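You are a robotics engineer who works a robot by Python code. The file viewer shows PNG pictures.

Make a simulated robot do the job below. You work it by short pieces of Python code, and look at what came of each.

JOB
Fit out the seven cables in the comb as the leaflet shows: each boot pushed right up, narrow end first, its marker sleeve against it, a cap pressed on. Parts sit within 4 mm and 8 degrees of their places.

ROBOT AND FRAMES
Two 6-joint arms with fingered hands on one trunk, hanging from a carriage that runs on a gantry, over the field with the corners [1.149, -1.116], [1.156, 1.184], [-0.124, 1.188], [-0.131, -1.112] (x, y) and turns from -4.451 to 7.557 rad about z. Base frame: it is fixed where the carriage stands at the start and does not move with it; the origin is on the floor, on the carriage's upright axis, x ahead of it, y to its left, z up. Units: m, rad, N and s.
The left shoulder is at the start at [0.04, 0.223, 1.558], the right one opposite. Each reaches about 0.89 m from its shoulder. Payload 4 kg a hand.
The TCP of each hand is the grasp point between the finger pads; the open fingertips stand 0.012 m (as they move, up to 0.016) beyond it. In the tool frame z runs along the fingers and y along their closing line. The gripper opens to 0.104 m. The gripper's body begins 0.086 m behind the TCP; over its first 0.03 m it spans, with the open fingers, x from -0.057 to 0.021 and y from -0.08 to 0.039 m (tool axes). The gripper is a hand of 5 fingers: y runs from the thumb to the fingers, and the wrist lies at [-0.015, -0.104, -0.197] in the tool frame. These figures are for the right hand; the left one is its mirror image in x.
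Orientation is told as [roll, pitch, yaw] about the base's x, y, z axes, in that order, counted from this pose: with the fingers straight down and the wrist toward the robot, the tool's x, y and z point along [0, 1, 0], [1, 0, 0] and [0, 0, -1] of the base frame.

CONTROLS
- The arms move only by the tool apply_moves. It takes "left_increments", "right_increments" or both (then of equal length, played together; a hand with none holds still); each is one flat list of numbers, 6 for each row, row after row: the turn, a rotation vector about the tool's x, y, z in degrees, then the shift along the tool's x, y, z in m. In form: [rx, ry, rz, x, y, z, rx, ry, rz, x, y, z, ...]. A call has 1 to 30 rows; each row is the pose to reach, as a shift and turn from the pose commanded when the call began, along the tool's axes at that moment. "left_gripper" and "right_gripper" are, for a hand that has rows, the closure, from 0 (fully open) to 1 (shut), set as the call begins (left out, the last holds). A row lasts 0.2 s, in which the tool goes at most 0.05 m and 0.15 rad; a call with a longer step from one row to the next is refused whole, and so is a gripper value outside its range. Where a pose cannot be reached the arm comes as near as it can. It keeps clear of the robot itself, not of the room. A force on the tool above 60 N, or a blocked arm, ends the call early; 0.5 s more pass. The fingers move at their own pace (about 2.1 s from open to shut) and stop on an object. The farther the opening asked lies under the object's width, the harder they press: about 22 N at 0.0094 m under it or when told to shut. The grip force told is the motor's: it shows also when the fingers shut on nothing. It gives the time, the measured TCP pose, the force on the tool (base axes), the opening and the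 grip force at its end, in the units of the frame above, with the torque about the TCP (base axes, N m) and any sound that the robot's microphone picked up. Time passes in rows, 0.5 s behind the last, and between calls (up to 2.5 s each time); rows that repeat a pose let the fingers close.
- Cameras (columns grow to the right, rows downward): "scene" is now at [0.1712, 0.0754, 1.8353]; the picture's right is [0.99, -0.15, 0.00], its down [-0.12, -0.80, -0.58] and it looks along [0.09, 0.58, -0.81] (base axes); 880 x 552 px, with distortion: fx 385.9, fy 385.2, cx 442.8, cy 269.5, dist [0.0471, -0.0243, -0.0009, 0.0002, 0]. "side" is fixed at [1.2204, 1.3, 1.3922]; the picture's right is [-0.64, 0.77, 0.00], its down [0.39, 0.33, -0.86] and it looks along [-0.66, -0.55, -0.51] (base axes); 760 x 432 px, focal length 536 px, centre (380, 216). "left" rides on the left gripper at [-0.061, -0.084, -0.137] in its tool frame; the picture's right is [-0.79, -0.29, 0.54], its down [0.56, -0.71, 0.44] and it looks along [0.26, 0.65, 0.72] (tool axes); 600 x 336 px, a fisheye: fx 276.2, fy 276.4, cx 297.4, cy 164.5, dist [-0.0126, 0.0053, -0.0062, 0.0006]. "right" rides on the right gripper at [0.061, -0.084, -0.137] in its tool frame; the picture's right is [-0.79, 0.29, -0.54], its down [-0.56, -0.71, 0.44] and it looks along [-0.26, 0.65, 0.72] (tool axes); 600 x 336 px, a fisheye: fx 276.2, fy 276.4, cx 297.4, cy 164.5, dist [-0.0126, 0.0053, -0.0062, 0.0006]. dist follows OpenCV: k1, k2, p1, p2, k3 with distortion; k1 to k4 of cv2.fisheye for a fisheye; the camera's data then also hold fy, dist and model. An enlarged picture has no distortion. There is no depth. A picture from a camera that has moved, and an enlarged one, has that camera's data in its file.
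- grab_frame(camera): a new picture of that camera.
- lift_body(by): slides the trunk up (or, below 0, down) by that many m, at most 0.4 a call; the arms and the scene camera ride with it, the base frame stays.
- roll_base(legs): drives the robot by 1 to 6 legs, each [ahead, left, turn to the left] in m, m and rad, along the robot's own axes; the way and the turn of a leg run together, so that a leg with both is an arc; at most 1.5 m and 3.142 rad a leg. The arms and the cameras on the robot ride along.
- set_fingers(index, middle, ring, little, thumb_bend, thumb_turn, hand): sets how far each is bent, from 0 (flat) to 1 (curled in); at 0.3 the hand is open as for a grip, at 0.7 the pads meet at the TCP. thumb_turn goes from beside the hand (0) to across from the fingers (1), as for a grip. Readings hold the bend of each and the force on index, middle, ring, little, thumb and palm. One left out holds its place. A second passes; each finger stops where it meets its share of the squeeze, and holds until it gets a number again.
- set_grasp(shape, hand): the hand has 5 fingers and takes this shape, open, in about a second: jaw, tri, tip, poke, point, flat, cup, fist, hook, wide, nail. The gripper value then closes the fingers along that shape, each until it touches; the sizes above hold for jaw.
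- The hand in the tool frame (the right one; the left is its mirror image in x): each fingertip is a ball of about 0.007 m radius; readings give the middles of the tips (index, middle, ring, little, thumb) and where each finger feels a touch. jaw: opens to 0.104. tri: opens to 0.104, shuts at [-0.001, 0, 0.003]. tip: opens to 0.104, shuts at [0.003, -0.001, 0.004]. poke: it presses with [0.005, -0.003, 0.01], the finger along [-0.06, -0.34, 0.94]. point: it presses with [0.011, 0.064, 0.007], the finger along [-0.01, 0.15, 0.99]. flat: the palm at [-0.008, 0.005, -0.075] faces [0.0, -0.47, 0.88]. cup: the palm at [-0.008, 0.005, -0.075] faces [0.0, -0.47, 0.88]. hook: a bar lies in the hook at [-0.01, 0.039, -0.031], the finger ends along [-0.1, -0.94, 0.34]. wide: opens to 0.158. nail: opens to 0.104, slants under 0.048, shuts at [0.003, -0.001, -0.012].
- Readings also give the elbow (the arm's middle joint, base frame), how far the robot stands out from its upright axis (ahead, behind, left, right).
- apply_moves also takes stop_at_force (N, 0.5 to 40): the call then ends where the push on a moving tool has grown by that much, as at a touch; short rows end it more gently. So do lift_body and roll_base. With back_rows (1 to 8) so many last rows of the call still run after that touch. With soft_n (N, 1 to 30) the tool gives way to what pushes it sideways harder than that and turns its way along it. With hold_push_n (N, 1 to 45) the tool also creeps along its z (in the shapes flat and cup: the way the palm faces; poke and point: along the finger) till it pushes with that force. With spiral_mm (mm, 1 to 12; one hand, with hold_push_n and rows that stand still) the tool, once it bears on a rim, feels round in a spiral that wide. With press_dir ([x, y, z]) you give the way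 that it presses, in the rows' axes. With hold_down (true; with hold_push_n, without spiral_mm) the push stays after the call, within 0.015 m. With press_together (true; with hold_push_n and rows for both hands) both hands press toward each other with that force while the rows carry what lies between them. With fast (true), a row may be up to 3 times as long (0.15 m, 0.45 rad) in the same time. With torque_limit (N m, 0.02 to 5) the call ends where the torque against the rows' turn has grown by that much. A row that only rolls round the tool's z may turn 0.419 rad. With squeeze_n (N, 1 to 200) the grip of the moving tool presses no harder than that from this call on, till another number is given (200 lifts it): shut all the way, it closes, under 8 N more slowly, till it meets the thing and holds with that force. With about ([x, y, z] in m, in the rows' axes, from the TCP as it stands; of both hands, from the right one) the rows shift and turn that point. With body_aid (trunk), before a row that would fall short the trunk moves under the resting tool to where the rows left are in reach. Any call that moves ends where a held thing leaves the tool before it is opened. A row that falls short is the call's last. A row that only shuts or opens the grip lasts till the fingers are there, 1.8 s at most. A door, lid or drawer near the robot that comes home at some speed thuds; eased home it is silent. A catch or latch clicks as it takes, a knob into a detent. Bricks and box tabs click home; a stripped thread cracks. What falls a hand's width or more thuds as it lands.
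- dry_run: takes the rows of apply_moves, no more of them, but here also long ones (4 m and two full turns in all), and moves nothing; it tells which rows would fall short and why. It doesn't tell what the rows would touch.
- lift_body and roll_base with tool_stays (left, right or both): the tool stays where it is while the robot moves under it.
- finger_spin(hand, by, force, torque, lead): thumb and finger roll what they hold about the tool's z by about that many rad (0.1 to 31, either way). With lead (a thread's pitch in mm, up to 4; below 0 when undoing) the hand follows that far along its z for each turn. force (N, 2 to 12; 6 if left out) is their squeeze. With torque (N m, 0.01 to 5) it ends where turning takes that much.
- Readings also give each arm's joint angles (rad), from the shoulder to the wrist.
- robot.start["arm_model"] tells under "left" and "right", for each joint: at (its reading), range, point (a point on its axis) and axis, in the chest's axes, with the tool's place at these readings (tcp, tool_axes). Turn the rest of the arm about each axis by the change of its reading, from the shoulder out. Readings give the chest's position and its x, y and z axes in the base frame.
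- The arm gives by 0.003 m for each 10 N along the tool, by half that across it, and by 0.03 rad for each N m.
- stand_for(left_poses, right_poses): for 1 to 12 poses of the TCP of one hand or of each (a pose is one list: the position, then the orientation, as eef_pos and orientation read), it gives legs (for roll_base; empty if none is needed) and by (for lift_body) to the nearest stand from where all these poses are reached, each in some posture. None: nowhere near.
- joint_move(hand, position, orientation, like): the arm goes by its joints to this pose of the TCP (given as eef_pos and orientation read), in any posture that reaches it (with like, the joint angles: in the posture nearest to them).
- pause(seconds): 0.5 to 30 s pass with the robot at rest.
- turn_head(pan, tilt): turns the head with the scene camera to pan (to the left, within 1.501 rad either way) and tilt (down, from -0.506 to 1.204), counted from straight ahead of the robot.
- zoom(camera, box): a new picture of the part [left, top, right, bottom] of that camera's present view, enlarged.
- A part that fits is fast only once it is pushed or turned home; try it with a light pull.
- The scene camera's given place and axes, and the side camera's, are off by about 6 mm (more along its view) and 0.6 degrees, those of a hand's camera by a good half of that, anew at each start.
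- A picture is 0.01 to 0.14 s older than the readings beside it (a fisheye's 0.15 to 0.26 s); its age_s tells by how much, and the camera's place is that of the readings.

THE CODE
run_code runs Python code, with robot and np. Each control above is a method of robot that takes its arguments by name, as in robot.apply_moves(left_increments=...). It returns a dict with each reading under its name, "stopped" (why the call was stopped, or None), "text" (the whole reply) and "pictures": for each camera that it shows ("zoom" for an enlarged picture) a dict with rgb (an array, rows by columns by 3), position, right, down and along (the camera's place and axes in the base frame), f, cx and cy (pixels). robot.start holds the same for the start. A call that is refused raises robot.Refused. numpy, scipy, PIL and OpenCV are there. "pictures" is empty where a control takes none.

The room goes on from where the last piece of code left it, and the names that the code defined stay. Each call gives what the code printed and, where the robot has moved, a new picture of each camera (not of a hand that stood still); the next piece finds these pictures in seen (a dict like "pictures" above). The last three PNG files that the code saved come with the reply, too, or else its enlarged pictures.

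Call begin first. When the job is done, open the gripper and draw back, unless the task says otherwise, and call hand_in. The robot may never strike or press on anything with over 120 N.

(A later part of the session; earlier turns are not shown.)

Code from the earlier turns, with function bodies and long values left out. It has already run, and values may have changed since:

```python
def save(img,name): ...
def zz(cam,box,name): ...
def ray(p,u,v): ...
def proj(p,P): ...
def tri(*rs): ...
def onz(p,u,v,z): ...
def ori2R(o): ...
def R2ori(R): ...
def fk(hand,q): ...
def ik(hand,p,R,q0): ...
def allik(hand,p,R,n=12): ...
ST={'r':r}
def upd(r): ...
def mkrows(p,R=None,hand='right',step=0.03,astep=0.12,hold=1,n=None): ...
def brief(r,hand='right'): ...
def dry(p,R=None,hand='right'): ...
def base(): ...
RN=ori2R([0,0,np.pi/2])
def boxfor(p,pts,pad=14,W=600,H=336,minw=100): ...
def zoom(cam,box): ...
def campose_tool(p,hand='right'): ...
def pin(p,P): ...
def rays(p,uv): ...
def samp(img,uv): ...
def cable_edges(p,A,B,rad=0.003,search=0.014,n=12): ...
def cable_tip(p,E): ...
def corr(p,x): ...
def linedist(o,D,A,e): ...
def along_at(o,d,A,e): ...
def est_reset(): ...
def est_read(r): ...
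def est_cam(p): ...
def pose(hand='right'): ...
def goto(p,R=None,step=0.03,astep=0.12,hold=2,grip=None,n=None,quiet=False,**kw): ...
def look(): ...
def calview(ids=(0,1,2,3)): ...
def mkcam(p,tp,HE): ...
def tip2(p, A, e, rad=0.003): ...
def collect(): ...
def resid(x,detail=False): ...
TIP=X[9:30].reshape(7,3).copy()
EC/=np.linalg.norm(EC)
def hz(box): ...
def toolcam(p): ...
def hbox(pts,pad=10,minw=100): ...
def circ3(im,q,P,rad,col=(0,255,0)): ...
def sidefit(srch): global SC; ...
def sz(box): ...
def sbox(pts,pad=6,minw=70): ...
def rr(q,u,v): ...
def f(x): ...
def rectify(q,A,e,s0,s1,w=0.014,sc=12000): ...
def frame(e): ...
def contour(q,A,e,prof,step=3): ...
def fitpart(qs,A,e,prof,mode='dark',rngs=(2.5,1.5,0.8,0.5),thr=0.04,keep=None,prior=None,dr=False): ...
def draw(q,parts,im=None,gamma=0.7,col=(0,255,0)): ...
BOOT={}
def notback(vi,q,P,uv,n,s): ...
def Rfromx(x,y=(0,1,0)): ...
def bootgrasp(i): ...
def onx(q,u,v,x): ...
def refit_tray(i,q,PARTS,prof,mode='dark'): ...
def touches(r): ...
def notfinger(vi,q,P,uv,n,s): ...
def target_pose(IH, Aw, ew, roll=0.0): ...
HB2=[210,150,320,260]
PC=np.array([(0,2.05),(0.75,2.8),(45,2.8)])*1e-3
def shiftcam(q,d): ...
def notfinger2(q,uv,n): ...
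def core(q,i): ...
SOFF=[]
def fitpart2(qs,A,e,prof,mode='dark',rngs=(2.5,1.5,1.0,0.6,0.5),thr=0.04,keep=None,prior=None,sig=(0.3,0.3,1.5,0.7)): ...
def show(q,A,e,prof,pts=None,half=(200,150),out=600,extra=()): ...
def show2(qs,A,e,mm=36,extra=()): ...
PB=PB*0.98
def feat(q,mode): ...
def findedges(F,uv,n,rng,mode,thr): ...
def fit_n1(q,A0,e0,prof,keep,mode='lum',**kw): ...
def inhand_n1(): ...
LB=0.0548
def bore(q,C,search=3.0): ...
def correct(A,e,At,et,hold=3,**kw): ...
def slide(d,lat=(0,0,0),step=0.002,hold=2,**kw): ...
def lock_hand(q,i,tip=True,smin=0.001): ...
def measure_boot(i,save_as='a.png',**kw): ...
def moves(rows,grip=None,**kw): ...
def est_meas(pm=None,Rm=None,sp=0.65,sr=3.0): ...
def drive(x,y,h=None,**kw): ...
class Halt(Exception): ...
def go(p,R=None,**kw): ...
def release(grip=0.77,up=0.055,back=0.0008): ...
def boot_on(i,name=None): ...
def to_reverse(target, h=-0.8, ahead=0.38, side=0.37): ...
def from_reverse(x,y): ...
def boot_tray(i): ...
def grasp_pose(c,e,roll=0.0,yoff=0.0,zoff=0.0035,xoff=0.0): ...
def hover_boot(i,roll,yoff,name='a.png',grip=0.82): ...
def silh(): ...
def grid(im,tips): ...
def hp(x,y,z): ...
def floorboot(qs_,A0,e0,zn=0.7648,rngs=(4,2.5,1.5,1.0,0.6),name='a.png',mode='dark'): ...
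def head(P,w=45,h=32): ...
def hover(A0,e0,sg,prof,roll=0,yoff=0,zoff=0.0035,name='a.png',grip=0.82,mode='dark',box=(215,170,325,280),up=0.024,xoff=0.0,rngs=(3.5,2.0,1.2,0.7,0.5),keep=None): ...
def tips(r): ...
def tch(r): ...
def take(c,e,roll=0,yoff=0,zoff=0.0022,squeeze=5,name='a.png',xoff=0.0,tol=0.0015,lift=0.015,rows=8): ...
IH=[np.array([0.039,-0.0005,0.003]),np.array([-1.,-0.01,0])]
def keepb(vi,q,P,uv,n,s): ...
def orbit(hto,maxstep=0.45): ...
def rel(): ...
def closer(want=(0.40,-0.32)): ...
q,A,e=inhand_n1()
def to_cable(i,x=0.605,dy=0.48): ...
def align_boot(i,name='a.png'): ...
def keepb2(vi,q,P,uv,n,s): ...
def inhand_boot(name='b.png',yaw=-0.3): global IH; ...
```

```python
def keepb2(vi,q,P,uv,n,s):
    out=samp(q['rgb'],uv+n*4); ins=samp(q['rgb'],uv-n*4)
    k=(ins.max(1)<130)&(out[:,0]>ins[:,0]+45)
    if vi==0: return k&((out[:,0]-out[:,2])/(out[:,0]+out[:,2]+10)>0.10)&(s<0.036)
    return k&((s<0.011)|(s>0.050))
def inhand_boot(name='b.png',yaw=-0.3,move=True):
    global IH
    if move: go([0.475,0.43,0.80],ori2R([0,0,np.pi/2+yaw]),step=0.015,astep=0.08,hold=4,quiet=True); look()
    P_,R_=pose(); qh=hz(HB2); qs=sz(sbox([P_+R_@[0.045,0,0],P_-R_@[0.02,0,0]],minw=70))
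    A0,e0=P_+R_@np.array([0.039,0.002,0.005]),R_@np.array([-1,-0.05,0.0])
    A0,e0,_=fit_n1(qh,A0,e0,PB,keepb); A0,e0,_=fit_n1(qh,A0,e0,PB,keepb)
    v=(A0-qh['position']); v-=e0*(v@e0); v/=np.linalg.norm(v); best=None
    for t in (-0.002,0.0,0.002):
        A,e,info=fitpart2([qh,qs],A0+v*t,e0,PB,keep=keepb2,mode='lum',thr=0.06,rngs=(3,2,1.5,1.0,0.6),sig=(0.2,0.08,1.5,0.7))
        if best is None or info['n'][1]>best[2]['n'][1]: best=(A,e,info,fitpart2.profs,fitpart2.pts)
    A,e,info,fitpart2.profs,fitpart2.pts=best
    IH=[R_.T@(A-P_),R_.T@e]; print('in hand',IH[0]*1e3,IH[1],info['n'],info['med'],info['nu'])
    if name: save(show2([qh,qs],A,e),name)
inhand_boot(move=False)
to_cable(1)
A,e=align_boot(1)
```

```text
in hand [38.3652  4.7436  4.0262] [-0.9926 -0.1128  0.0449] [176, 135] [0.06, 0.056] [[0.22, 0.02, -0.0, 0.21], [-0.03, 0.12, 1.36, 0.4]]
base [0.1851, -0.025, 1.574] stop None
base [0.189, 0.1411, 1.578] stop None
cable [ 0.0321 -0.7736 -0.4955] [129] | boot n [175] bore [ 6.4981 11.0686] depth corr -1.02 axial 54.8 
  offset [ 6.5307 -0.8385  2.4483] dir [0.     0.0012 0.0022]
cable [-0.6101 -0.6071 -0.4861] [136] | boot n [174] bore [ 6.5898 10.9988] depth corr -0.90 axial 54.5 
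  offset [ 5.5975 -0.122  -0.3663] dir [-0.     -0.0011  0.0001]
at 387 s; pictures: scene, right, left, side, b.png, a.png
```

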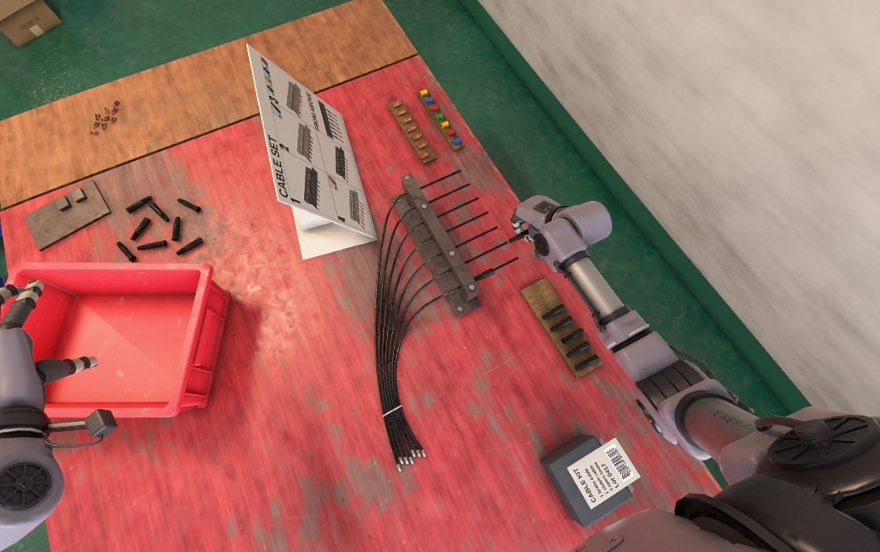

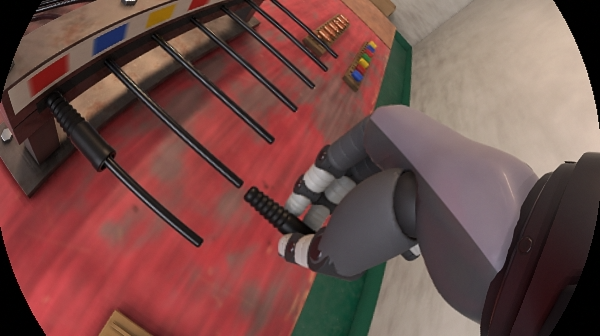

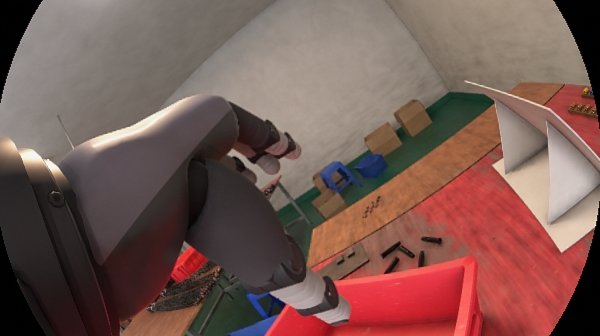

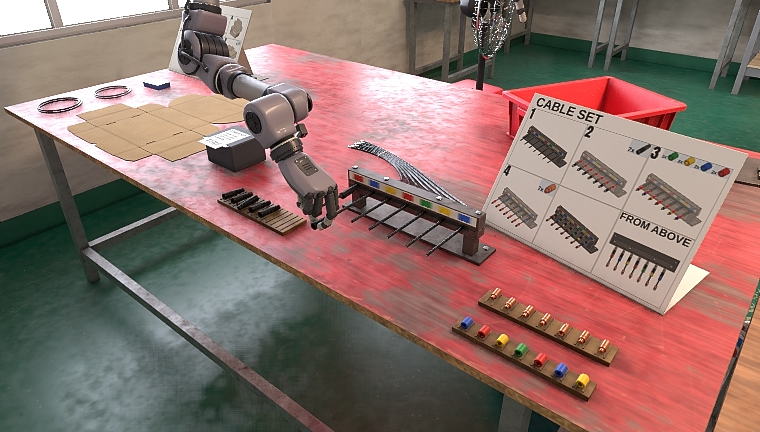

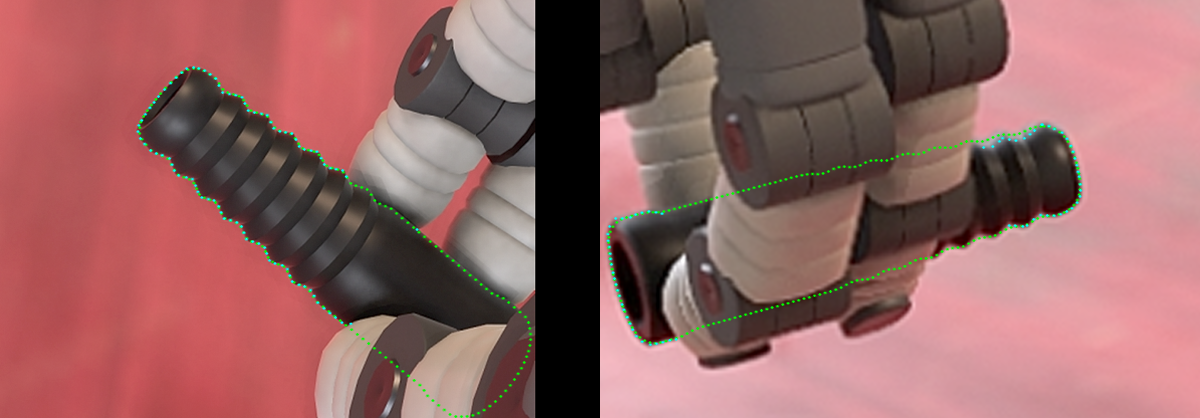

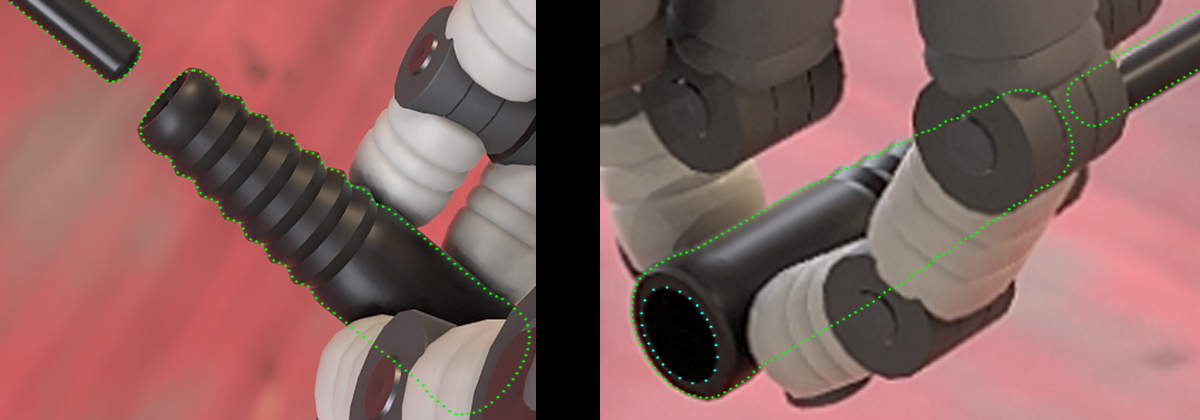

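```python
def thread_boot(i,A,name='a.png'):
    s0=(A-TIP[i])@EC; p0=pose()[0]; off=A-TIP[i]-EC*s0
    r=slide(s0+0.008,lat=-off,step=0.0015,hold=3,stop_at_force=4.5)
    A2,e2=measure_boot(i,name,tip=False,smin=0.012); s=(A2-TIP[i])@EC
    if r['stopped'] or s>-0.0062 or np.linalg.norm(e2-EC)>0.05: raise Halt('entry doubtful')
    return s
def home_boot(i,s):
    d=s+0.1165
    for k in range(2):
        r=slide(d/2,step=0.0045,hold=2,stop_at_force=5)
        if r['stopped'] or r['short']: raise Halt('slide')
    r=slide(0.0075,step=0.001,hold=4,stop_at_force=4.5)
    if r['short']: raise Halt('short')
    F=r.get('right_mean force',r['right_ft_force'])
    if not r['stopped'] and F[0]<1.0: r=slide(0.002,step=0.001,hold=4,stop_at_force=4.5)
s=thread_boot(1,A); home_boot(1,s)
release(); boot_on(1,'b.png')
```

```text
t 390.2 p [0.5751, 0.6233, 0.8359] o [-0.044, -0.001, 1.677] F [-0.03, -0.27, -0.05] w 0.0098 g 5.0 ff [2.6, 3.3, 0.1, 0.1, 5.9, 0.0] stop None
cable [ 0.1105 -0.7771 -0.4789] [132] | boot n [162] bore [ 6.5166 10.9923] depth corr -0.83 axial 55.5 
  offset [-8.9227  0.5294  0.1162] dir [-0.0001 -0.0067 -0.0034]
t 393.2 p [0.5218, 0.6234, 0.8365] o [-0.039, 0.006, 1.679] F [-0.38, -0.05, 0.55] w 0.0098 g 5.1 ff [2.6, 3.2, 0.1, 0.1, 5.9, 0.1] stop None
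t 396.2 p [0.4672, 0.6249, 0.8361] o [-0.039, 0.006, 1.679] F [0.58, 0.24, -0.41] w 0.0098 g 5.7 ff [2.5, 3.3, 0.0, 0.0, 5.8, 0.1] stop None
t 398.8 p [0.4606, 0.625, 0.8369] o [-0.039, 0.006, 1.679] F [-0.06, 0.22, -0.28] w 0.009 g 5.1 ff [2.4, 2.9, 0.1, 0.1, 5.1, 0.1] stop None
t 400.2 p [0.4581, 0.6233, 0.8365] o [-0.039, 0.006, 1.677] F [0.29, -0.01, -0.29] w 0.0089 g 4.7 ff [2.5, 2.7, 0.1, 0.1, 5.0, 0.0] stop None
boot on 1 [-121.3654    0.5818    0.2021] [ 0.9974 -0.0043 -0.0716] [0.209]
at 405 s; pictures: scene, right, side, a.png, b.png
```

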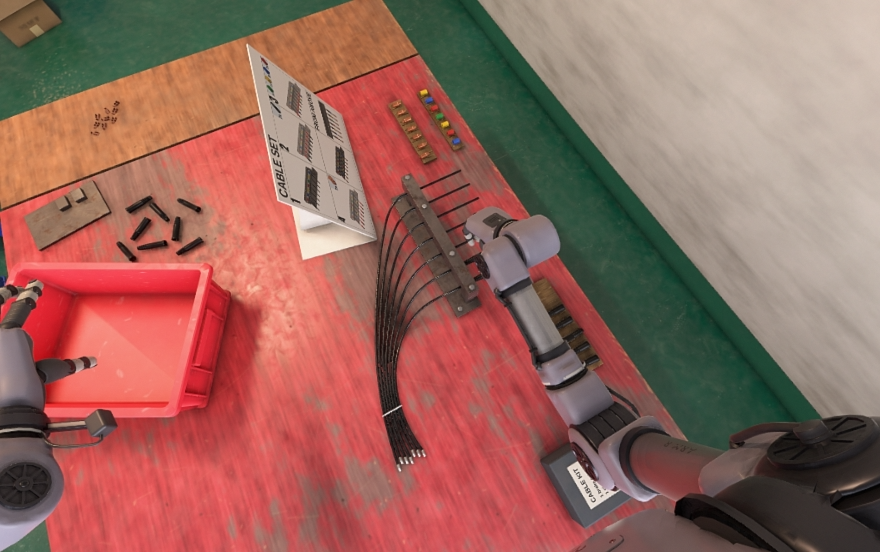

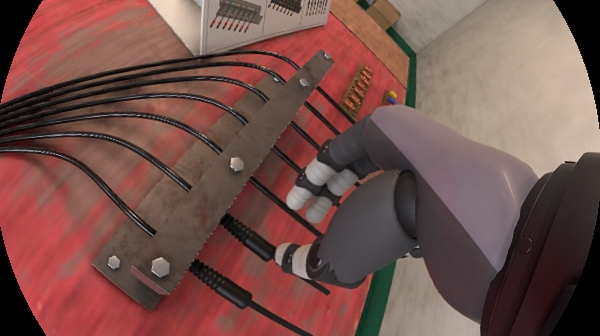

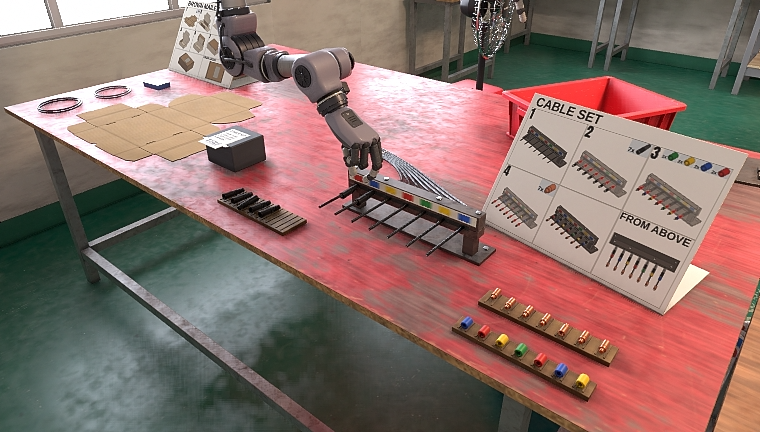

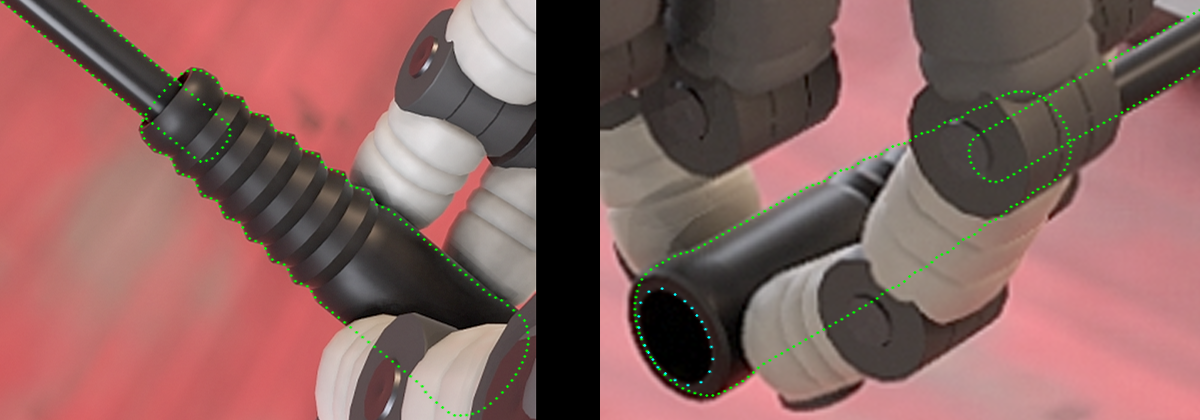

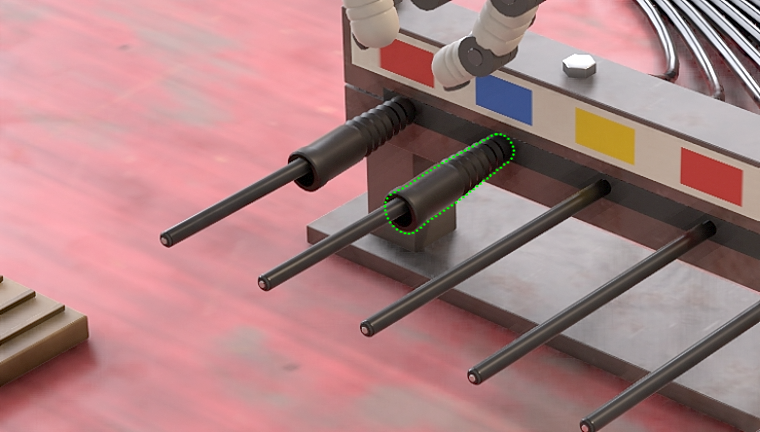

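```python
def to_tray(y):
    go([0.56,pose()[0][1]-0.02,0.885],RN,hold=0,quiet=True)
    if abs(base()[1]-(y-0.36))>0.08: drive(0.19,y-0.36,np.pi/2)
    go([0.57,y,0.87],RN,hold=0,quiet=True)
def pick_boot(k,roll=0.0,yoff=-0.001,name='a.png'):
    A0,e0=boot_tray(k)
    A,e=hover(A0,e0,0.039,PB,roll,yoff,name='c.png',grip=0.82)
    if np.linalg.norm((A+e*0.039-A0-e0*0.039))>0.004: raise Halt('boot moved')
    r=take(A+e*0.039,e,roll,yoff,zoff=0.003,name=name,lift=0.025)
    if not(0.006<r['right_gripper_width']<0.014): raise Halt('grip')
to_tray(0.434); pick_boot(4); inhand_boot()
```

```text
hover fit shift [-0.7157 -0.5005  0.0276] [0.9968 0.0036 0.0799] [259] [0.108]
t 412.6 p [0.5756, 0.4345, 0.7831] o [-0.08, 0.003, 1.574] F [0.09, 0.0, 1.11] w 0.0184 g 0.1 ff [1.6, 0.0, 0.2, 0.0, 0.1, 0.1] stop None
   touches [[0.0112, 0.0167, 0.0124], None, None]
t 413.3 p [0.574, 0.4341, 0.7832] o [-0.08, 0.005, 1.574] F [0.37, 0.49, 0.78] w 0.0192 g 0.0 ff [0.7, 0.1, 0.0, 0.0, 0.3, 0.0] stop None
   touches [[0.0109, 0.0166, 0.0119], None, None]
t 415.3 p [0.5738, 0.4343, 0.7835] o [-0.08, 0.005, 1.574] F [-0.08, 0.21, 0.96] w 0.0105 g 4.7 ff [2.4, 2.8, 0.1, 0.1, 5.4, 0.0] stop None
    [[0.0069, 0.0127, 0.0045], [-0.0102, 0.0121, 0.0035], [-0.0003, -0.0142, 0.0031]] [[0.0066, 0.0081, 0.0048], [-0.0098, 0.007, 0.0043], [0.0003, -0.0082, 0.0044]]
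t 417.4 p [0.574, 0.4336, 0.8077] o [-0.08, 0.005, 1.574] F [-0.24, -0.3, 0.16] w 0.0104 g 5.2 ff [2.4, 2.8, 0.1, 0.0, 5.2, 0.1] stop None
    [[0.0069, 0.0127, 0.0045], [-0.0102, 0.0121, 0.0035], [-0.0003, -0.0142, 0.0031]] [[0.007, 0.0083, 0.0055], [-0.01, 0.0074, 0.005], [-0.0001, -0.0083, 0.005]]
in hand [38.6167  2.0317  3.2869] [-0.9968 -0.0604  0.0528] [178, 132] [0.066, 0.051] [[0.2, 0.01, -0.0, 0.1], [-0.04, 0.11, 0.93, 0.45]]
at 420 s; pictures: scene, right, side, c.png, a.png, b.png
```

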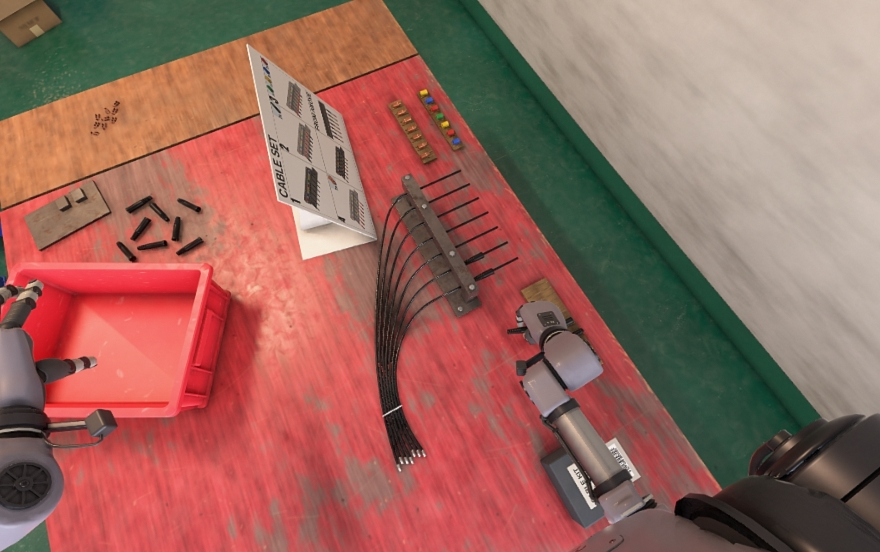

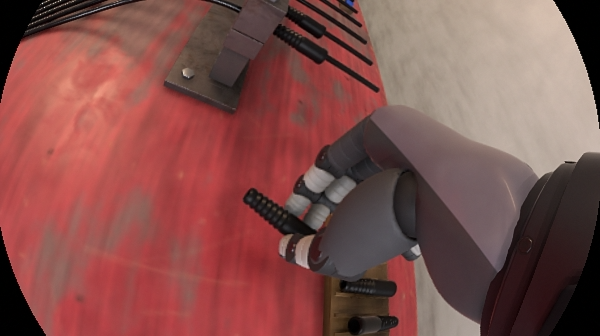

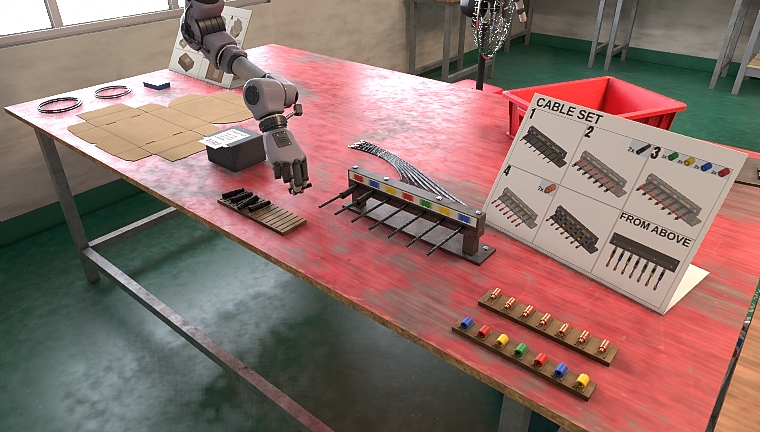

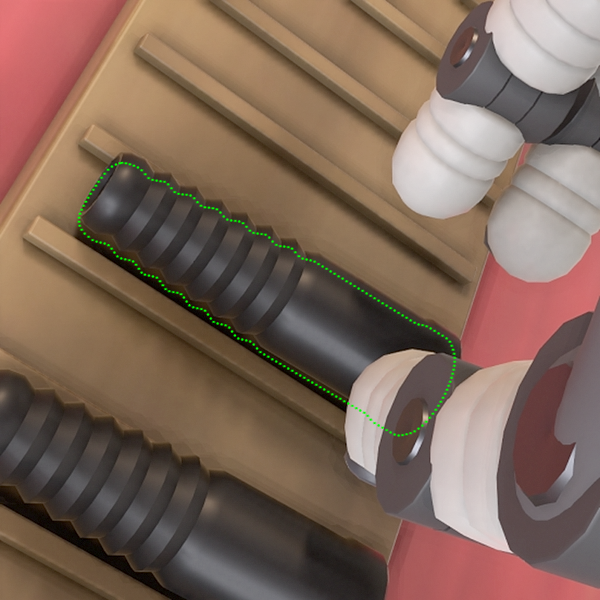

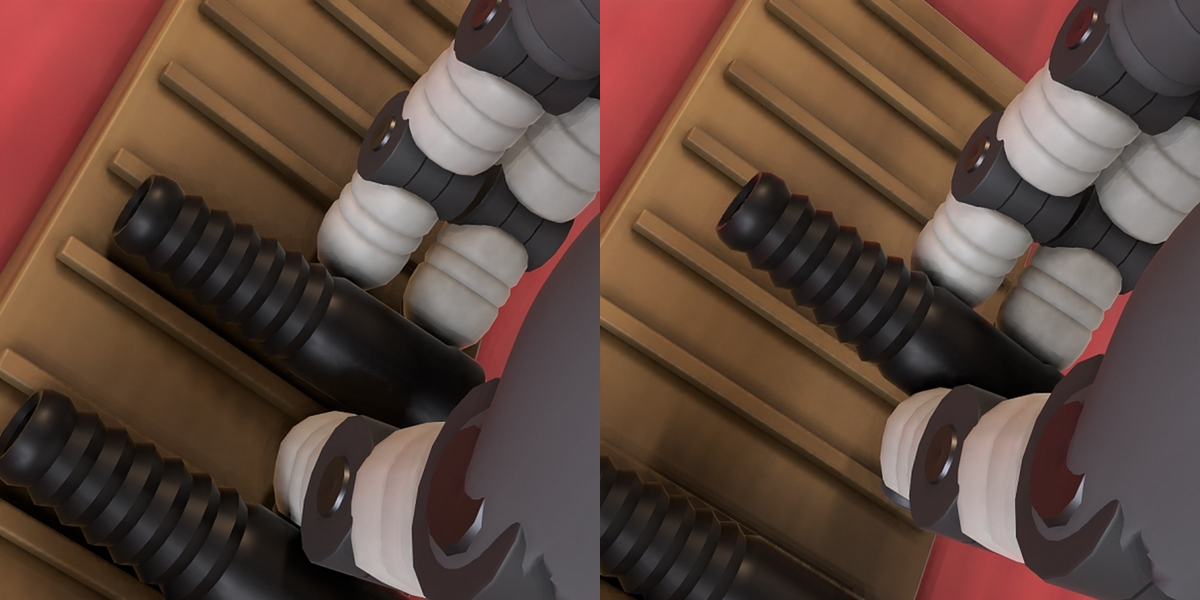

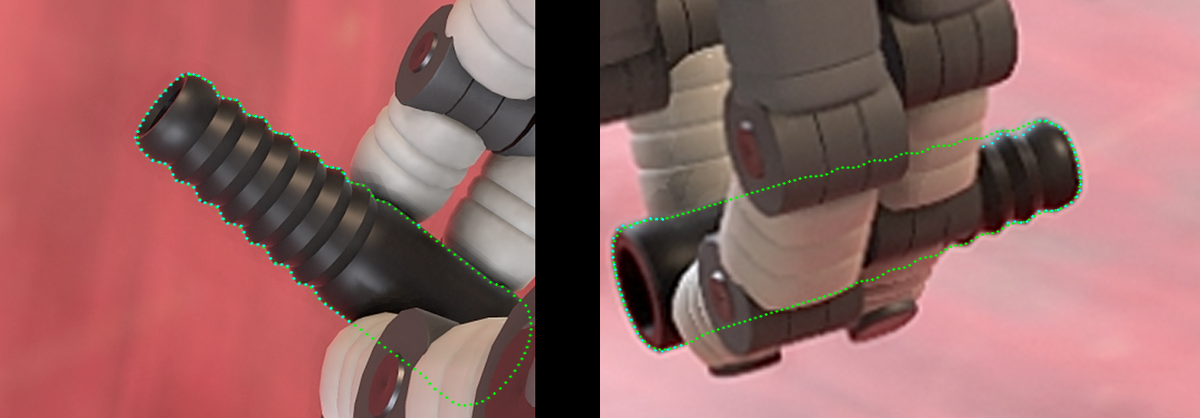

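```python
def boot_tray(i):
    A,e=BOOT[i]; sg=np.sign(e[0]); c=A+e*0.039; c[2]=0.7785; e=np.array([sg,e[1],0.045]); e/=np.linalg.norm(e); return c-e*0.039,e
def fit_boot(i):
    to_cable(i); A,e=align_boot(i,'c.png')
    off=A-TIP[i]; off-=EC*(off@EC)
    if np.linalg.norm(off)>0.0009: raise Halt('not aligned')
    s=thread_boot(i,A,'a.png'); home_boot(i,s); release(); boot_on(i,'b.png')
fit_boot(2)
```

```text
cable [0.0352 0.2526 0.1624] [122] | boot n [179] bore [ 6.3969 11.0066] depth corr -0.46 axial 54.8 
  offset [ 6.7933 -0.1765  1.4891] dir [-0.0003 -0.0167 -0.0088]
cable [-0.2651  0.4687  0.2443] [137] | boot n [177] bore [ 6.8644 11.0411] depth corr -0.34 axial 54.4 
  offset [ 5.6698 -0.875  -0.6063] dir [-0.0005  0.0286  0.0189]
cable [-0.3227  0.1475  0.0292] [133] | boot n [176] bore [ 6.4366 11.0058] depth corr -0.66 axial 54.7 
  offset [4.5103 1.2306 1.0172] dir [-0.0006 -0.0253 -0.0158]
cable [-0.5136 -0.1003 -0.1605] [135] | boot n [176] bore [ 6.6878 10.9448] depth corr -0.82 axial 54.7 
  offset [5.1425 0.0607 0.3096] dir [-0.     -0.0003  0.0004]
t 433.9 p [0.5748, 0.6708, 0.8358] o [-0.063, -0.002, 1.639] F [0.25, -0.14, 0.14] w 0.0108 g 5.1 ff [2.2, 3.0, 0.0, 0.0, 5.1, 0.0] stop None
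cable [ 0.4362 -0.3137 -0.0733] [131] | boot n [164] bore [ 6.7148 11.012 ] depth corr -1.08 axial 56.2 
  offset [-9.3388 -0.0137  0.0031] dir [0.     0.0012 0.0016]
t 436.9 p [0.5216, 0.6706, 0.8355] o [-0.061, 0.0, 1.638] F [-0.3, 0.25, -0.02] w 0.0108 g 5.0 ff [2.0, 3.0, 0.0, 0.0, 5.0, 0.0] stop None
t 439.9 p [0.4682, 0.6704, 0.8357] o [-0.061, 0.0, 1.638] F [0.09, 0.31, 0.17] w 0.0101 g 5.6 ff [2.6, 2.2, 0.0, 0.0, 4.7, 0.0] stop None
t 442.5 p [0.4602, 0.6706, 0.8342] o [-0.061, 0.0, 1.638] F [0.38, 0.25, 0.36] w 0.0089 g 5.0 ff [2.5, 2.2, 0.1, 0.0, 4.5, 0.1] stop None
t 443.9 p [0.4588, 0.6701, 0.8352] o [-0.064, -0.001, 1.638] F [0.08, 0.16, 0.22] w 0.0089 g 4.9 ff [2.4, 2.3, 0.0, 0.0, 4.6, 0.0] stop None
boot on 2 [-121.1587    0.6032   -0.5493] [ 0.9994 -0.0063 -0.0351] [0.057]
at 448 s; pictures: scene, right, side, c.png, a.png, b.png
```

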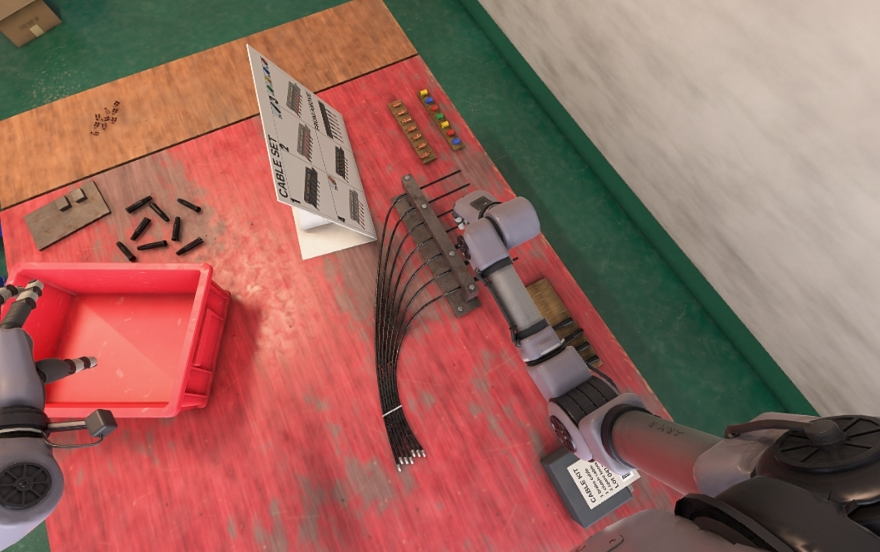

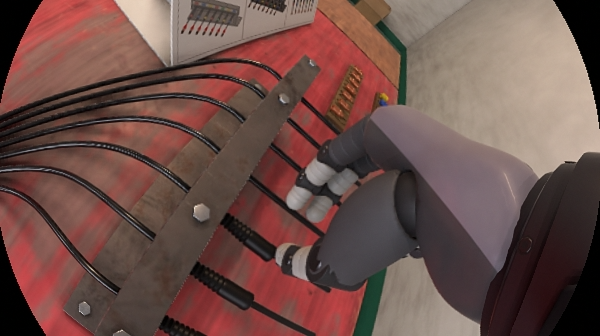

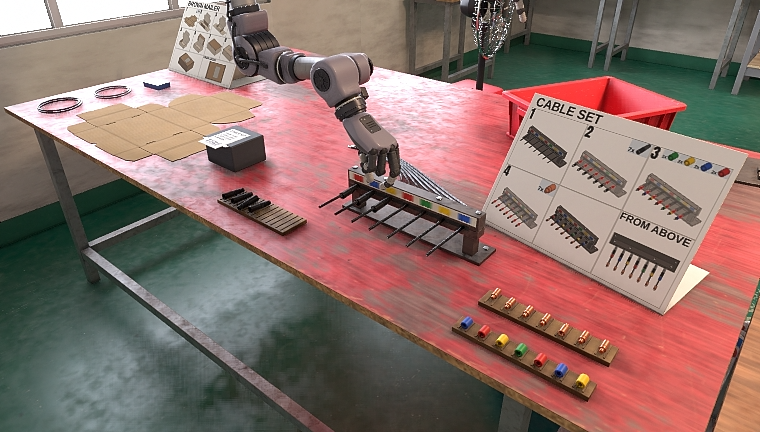

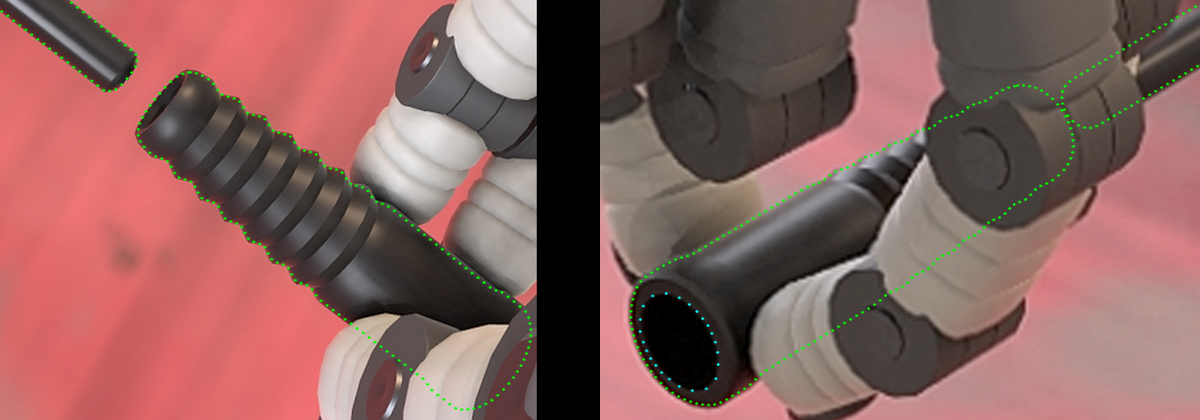

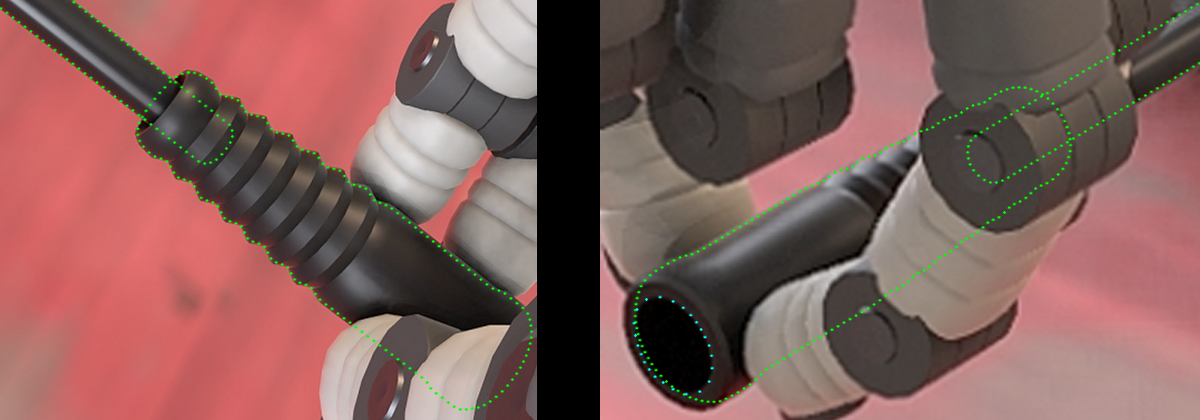

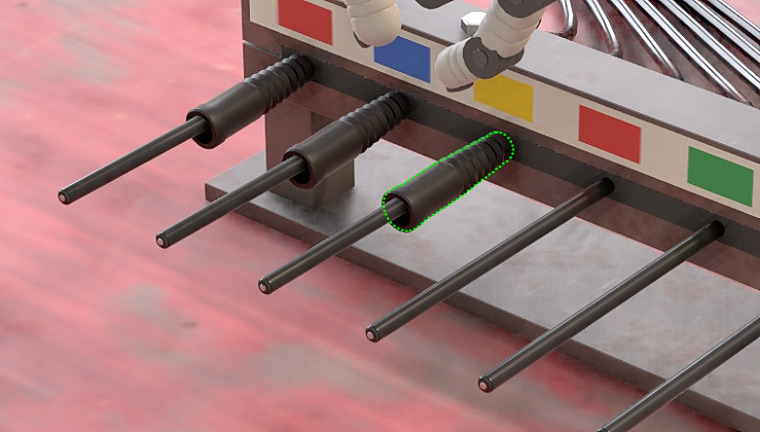

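```python
def home_boot(i,s):
    d=s+0.1165
    for k in range(2):
        r=slide(d/2,step=0.0045,hold=2,stop_at_force=5,quiet=True)
        if r['stopped'] or r['short']: brief(r); raise Halt('slide')
    r=slide(0.0085,step=0.001,hold=4,stop_at_force=4.5)
    if r['short']: raise Halt('short')
    F=r.get('right_mean force',r['right_ft_force'])
    if not r['stopped'] and F[0]<1.0: r=slide(0.002,step=0.001,hold=4,stop_at_force=4.5)
def fit_boot(i):
    to_cable(i); A,e=align_boot(i,None)
    off=A-TIP[i]; off-=EC*(off@EC)
    if np.linalg.norm(off)>0.0009: measure_boot(i); raise Halt('not aligned')
    s=thread_boot(i,A,None); home_boot(i,s); release(back=0.0004); boot_on(i,'b.png')
def pick_boot(k,roll=0.0,yoff=-0.001,name=None):
    A0,e0=boot_tray(k)
    A,e=hover(A0,e0,0.039,PB,roll,yoff,name=None,grip=0.82)
    if np.linalg.norm((A+e*0.039-A0-e0*0.039))>0.004: raise Halt('boot moved')
    r=take(A+e*0.039,e,roll,yoff,zoff=0.0035,name=name,lift=0.025)
    if not(0.006<r['right_gripper_width']<0.014): raise Halt('grip')
to_tray(0.401); pick_boot(3); inhand_boot('a.png'); fit_boot(3)
```

```text
base [0.1917, 0.0399, 1.577] stop None
hover fit shift [-1.0191 -1.8609  0.0074] [ 0.9988 -0.0205  0.0453] [234] [0.072]
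t 458.5 p [0.574, 0.3983, 0.782] o [-0.044, -0.003, 1.549] F [0.0, 0.15, 1.65] w 0.0186 g 0.1 ff [1.9, 0.1, 0.0, 0.1, 0.3, 0.0] stop None
   touches [[0.0109, 0.0166, 0.0118], None, None]
t 459.2 p [0.5739, 0.3983, 0.782] o [-0.045, -0.002, 1.55] F [-0.27, 0.15, 0.64] w 0.0189 g 0.0 ff [0.2, 0.0, 0.0, 0.1, 0.8, 0.0] stop None
   touches [None, None, [0.0009, -0.0265, 0.0035]]
t 461.4 p [0.5742, 0.4007, 0.7826] o [-0.045, -0.002, 1.551] F [0.18, 1.22, 0.65] w 0.0094 g 4.4 ff [3.4, 4.2, 0.0, 0.0, 6.3, 0.0] stop None
    [[0.0065, 0.0126, 0.0039], [-0.0108, 0.0126, 0.005], [-0.0004, -0.013, 0.0029]] [[0.0065, 0.0082, 0.0041], [-0.0113, 0.0088, 0.0071], [0.0003, -0.0081, 0.0029]]
t 463.5 p [0.5736, 0.3988, 0.8082] o [-0.045, -0.002, 1.551] F [-0.37, -0.08, -0.01] w 0.0086 g 4.8 ff [3.1, 3.6, 0.1, 0.0, 6.9, 0.0] stop None
    [[0.0065, 0.0126, 0.0039], [-0.0099, 0.0121, 0.0043], [-0.0004, -0.014, 0.0036]] [[0.0073, 0.0078, 0.0038], [-0.01, 0.0077, 0.0049], [-0.0004, -0.008, 0.0029]]
in hand [38.1431  2.759   6.2171] [-0.9959 -0.0773 -0.0465] [178, 135] [0.061, 0.057] [[0.21, 0.01, -0.0, 0.05], [-0.03, 0.16, 1.11, 0.42]]
base [0.188, 0.2324, 1.572] stop None
cable [-0.1669  0.184   0.1013] [120] | boot n [175] bore [ 6.3025 10.961 ] depth corr 0.14 axial 54.5 
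  offset [6.8579 0.5523 0.9957] dir [-0.0011 -0.037  -0.0223]
cable [-0.2821  0.2647  0.1428] [131] | boot n [176] bore [ 6.7921 11.0252] depth corr 0.26 axial 54.4 
  offset [ 5.5459 -0.4893 -0.2051] dir [-0.0001  0.0143  0.008 ]
cable [0.3032 0.3818 0.2583] [137] | boot n [176] bore [ 6.6492 10.9865] depth corr 1.24 axial 54.3 
  offset [ 4.3913  0.4242 -1.1301] dir [ 0.      0.0009 -0.0005]
cable [-0.0403  0.2448  0.1475] [131] | boot n [179] bore [ 6.9261 10.9315] depth corr 0.05 axial 54.6 
  offset [ 5.1754 -0.8383  0.7975] dir [-0.0001  0.0157  0.009 ]
cable [-0.4382  0.6427  0.3566] [130] | boot n [179] bore [ 6.8083 10.9578] depth corr -0.21 axial 54.4 
  offset [ 5.2652 -0.5583  0.1233] dir [0.     0.0004 0.0008]
Traceback (most recent call last):
  File "code76", line 22, in <module>
    to_tray(0.401); pick_boot(3); inhand_boot('a.png'); fit_boot(3)
                                                        ~~~~~~~~^^^
  File "code76", line 14, in fit_boot
    if np.linalg.norm(off)>0.0009: measure_boot(i); raise Halt('not aligned')
                                                    ^^^^^^^^^^^^^^^^^^^^^^^^^
Halt: not aligned
at 479 s; pictures: scene, right, left, side, a.png
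```

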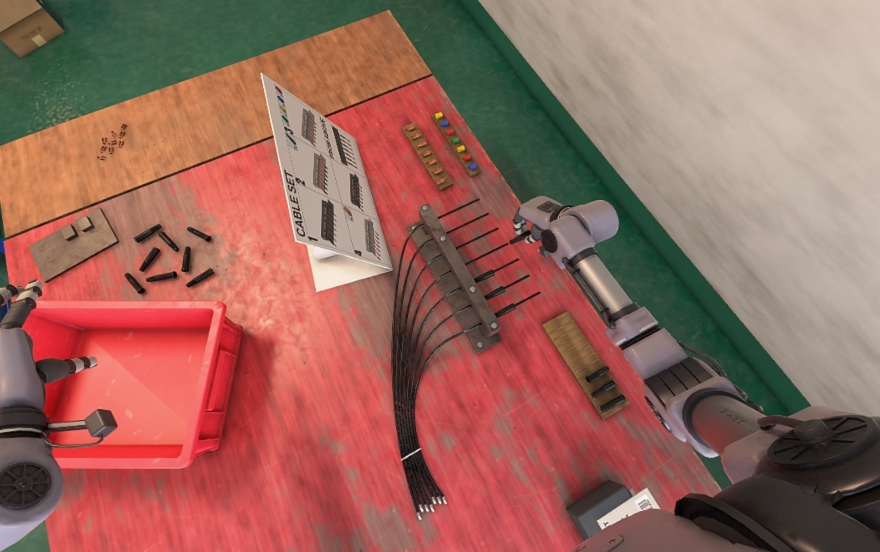

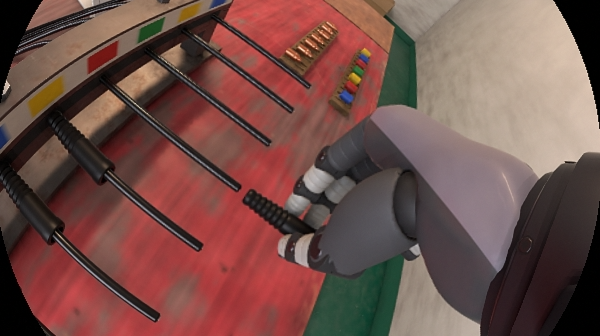

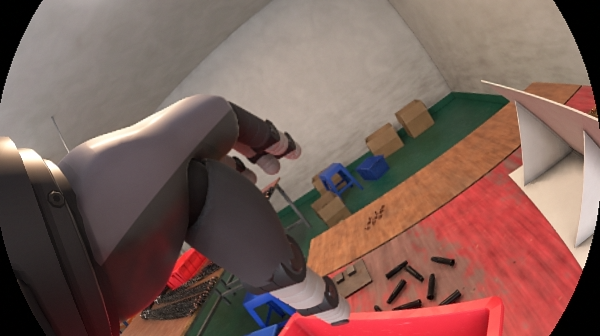

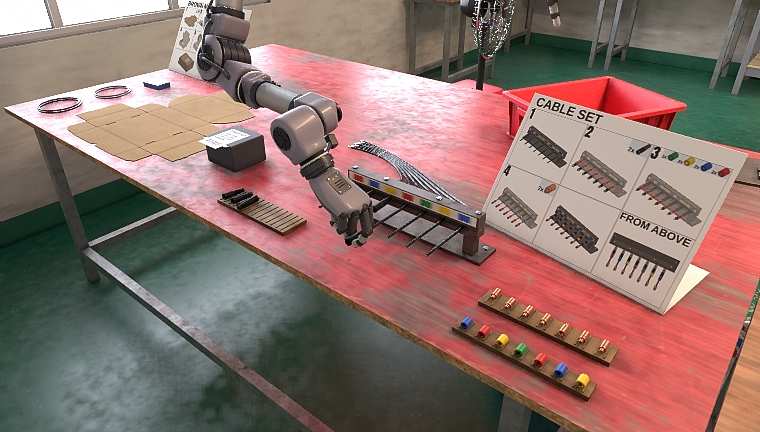

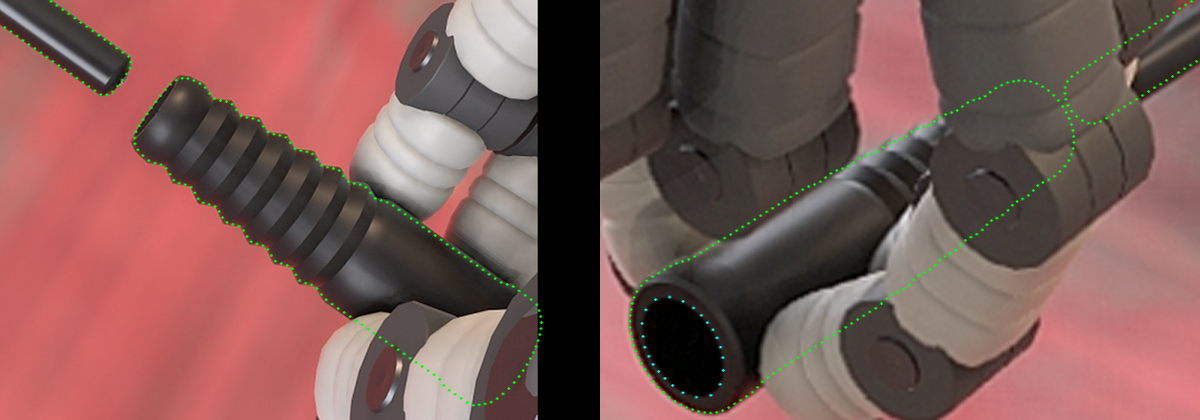

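```python
def measure_boot(i,save_as='a.png',**kw):
    qh=hz(HB2); qs=shiftcam(sz(sbox([TIP[i]-EC*0.04,TIP[i]+EC*0.07],minw=70)),SOFF[i])
    qh2,d,info,ec=lock_hand(qh,i,**kw); P_,R_=pose(); A0,e0=P_+R_@IH[0]-d*1e-3,R_@IH[1]
    A,e,inf2=fit_n1(qh2,A0,e0,PB,keepb)
    c,ax,pts=bore(qs,A+e*LB); ds=rays(qs,c)[0]; n2=np.cross(e,ds); n2/=np.linalg.norm(n2); W=A+e*LB
    v=(A-qh2['position']); v-=e*(v@e); v/=np.linalg.norm(v); t=-((W-qs['position'])@n2)/(v@n2)
    k=1+t/np.linalg.norm(np.cross(A-qh2['position'],e)); A=qh2['position']+(A-qh2['position'])*k
    up=n2*np.sign(n2[2]); A1,e1=A.copy(),e.copy()
    def kp(vi,q,P,uv,n,s):
        if vi==0: return keepb(0,q,P,uv,n,s)
        out=samp(q['rgb'],uv+n*4); ins=samp(q['rgb'],uv-n*6); top=((P-A1)@up>0.003)
        return (out[:,0]>ins[:,0]+60)&(ins.max(1)<130)&((top&(s>0.015))|(s>0.051))
    A,e,inf3=fitpart2([qh2,qs],A1,e1,PB,keep=kp,mode='lum',thr=0.06,rngs=(1.3,0.9,0.6),sig=(0.2,0.04,1.0,0.4),
        prior=lambda A,e:np.r_[(A-A1)/0.003,(e-e1)/0.05,(e-e1)@v/0.006,((A+e*LB-qs['position'])@n2)/0.00006])
    measure_boot.inhand=R_.T@(A+d*1e-3-P_)
    print('offset',np.round((A-TIP[i])*1e3,2),'dir',np.round(e-EC,3),'| pitch corr %.3f'%((e-e1)@v),'n',inf3['n'],'bore',np.round(ax,1),'in hand',np.round(measure_boot.inhand*1e3,1))
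    if save_as: save(np.hstack([show(qh2,A,e,PB,half=(300,210),extra=[(TIP[i],-EC,PC)]),show(qs,A,e,PB,pts=fitpart2.pts[1],half=(100,70),extra=[(TIP[i],-EC,PC)])]),save_as)
    return A,e
def lat_off(A,i): off=A-TIP[i]; return off-EC*(off@EC)
def thread_boot(i,A,name='a.png'):
    x0=measure_boot.inhand[0]
    for tgt in (0.0012,-0.002,-0.008):
        s0=(A-TIP[i])@EC; off=lat_off(A,i)
        r=slide(s0-tgt,lat=-off*(0.7 if s0>0 else 0.3),step=0.0012,hold=3,stop_at_force=4.5,quiet=True)
        A,e2=measure_boot(i,name,tip=tgt>0,smin=0.012); s=(A-TIP[i])@EC
        if r['stopped'] or abs(measure_boot.inhand[0]-x0)>0.0013 or np.linalg.norm(e2-EC)>0.06 or np.linalg.norm(lat_off(A,i))>0.0016: brief(r); raise Halt('entry doubtful')
    return s
def align_boot(i,name='a.png'):
    P,R=target_pose(IH,TIP[i]+EC*0.007,EC)
    go(P+[0.010,0,0.001],R,step=0.015,astep=0.06,hold=1,quiet=True); look(); go(P+[0,0,0.0005],R,step=0.01,hold=4,quiet=True)
    for k in range(4):
        A,e=measure_boot(i,name)
        if np.linalg.norm(lat_off(A,i))<0.001 and np.linalg.norm(e-EC)<0.022: return A,e
        r=correct(A,e,TIP[i]+EC*0.005,EC,quiet=True)
    raise Halt('not aligned')
def fit_boot(i):
    to_cable(i); A,e=align_boot(i,'a.png')
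    s=thread_boot(i,A,'a.png'); home_boot(i,s); release(back=0.0004); boot_on(i,'b.png')
A,e=measure_boot(3,'c.png')
```

```text
offset [ 5.32  0.07 -0.86] dir [-0.    -0.011  0.017] | pitch corr -0.020 n [177, 94] bore [ 6.8 11. ] in hand [38.1  3.3  7. ]
at 479 s; pictures: c.png
```

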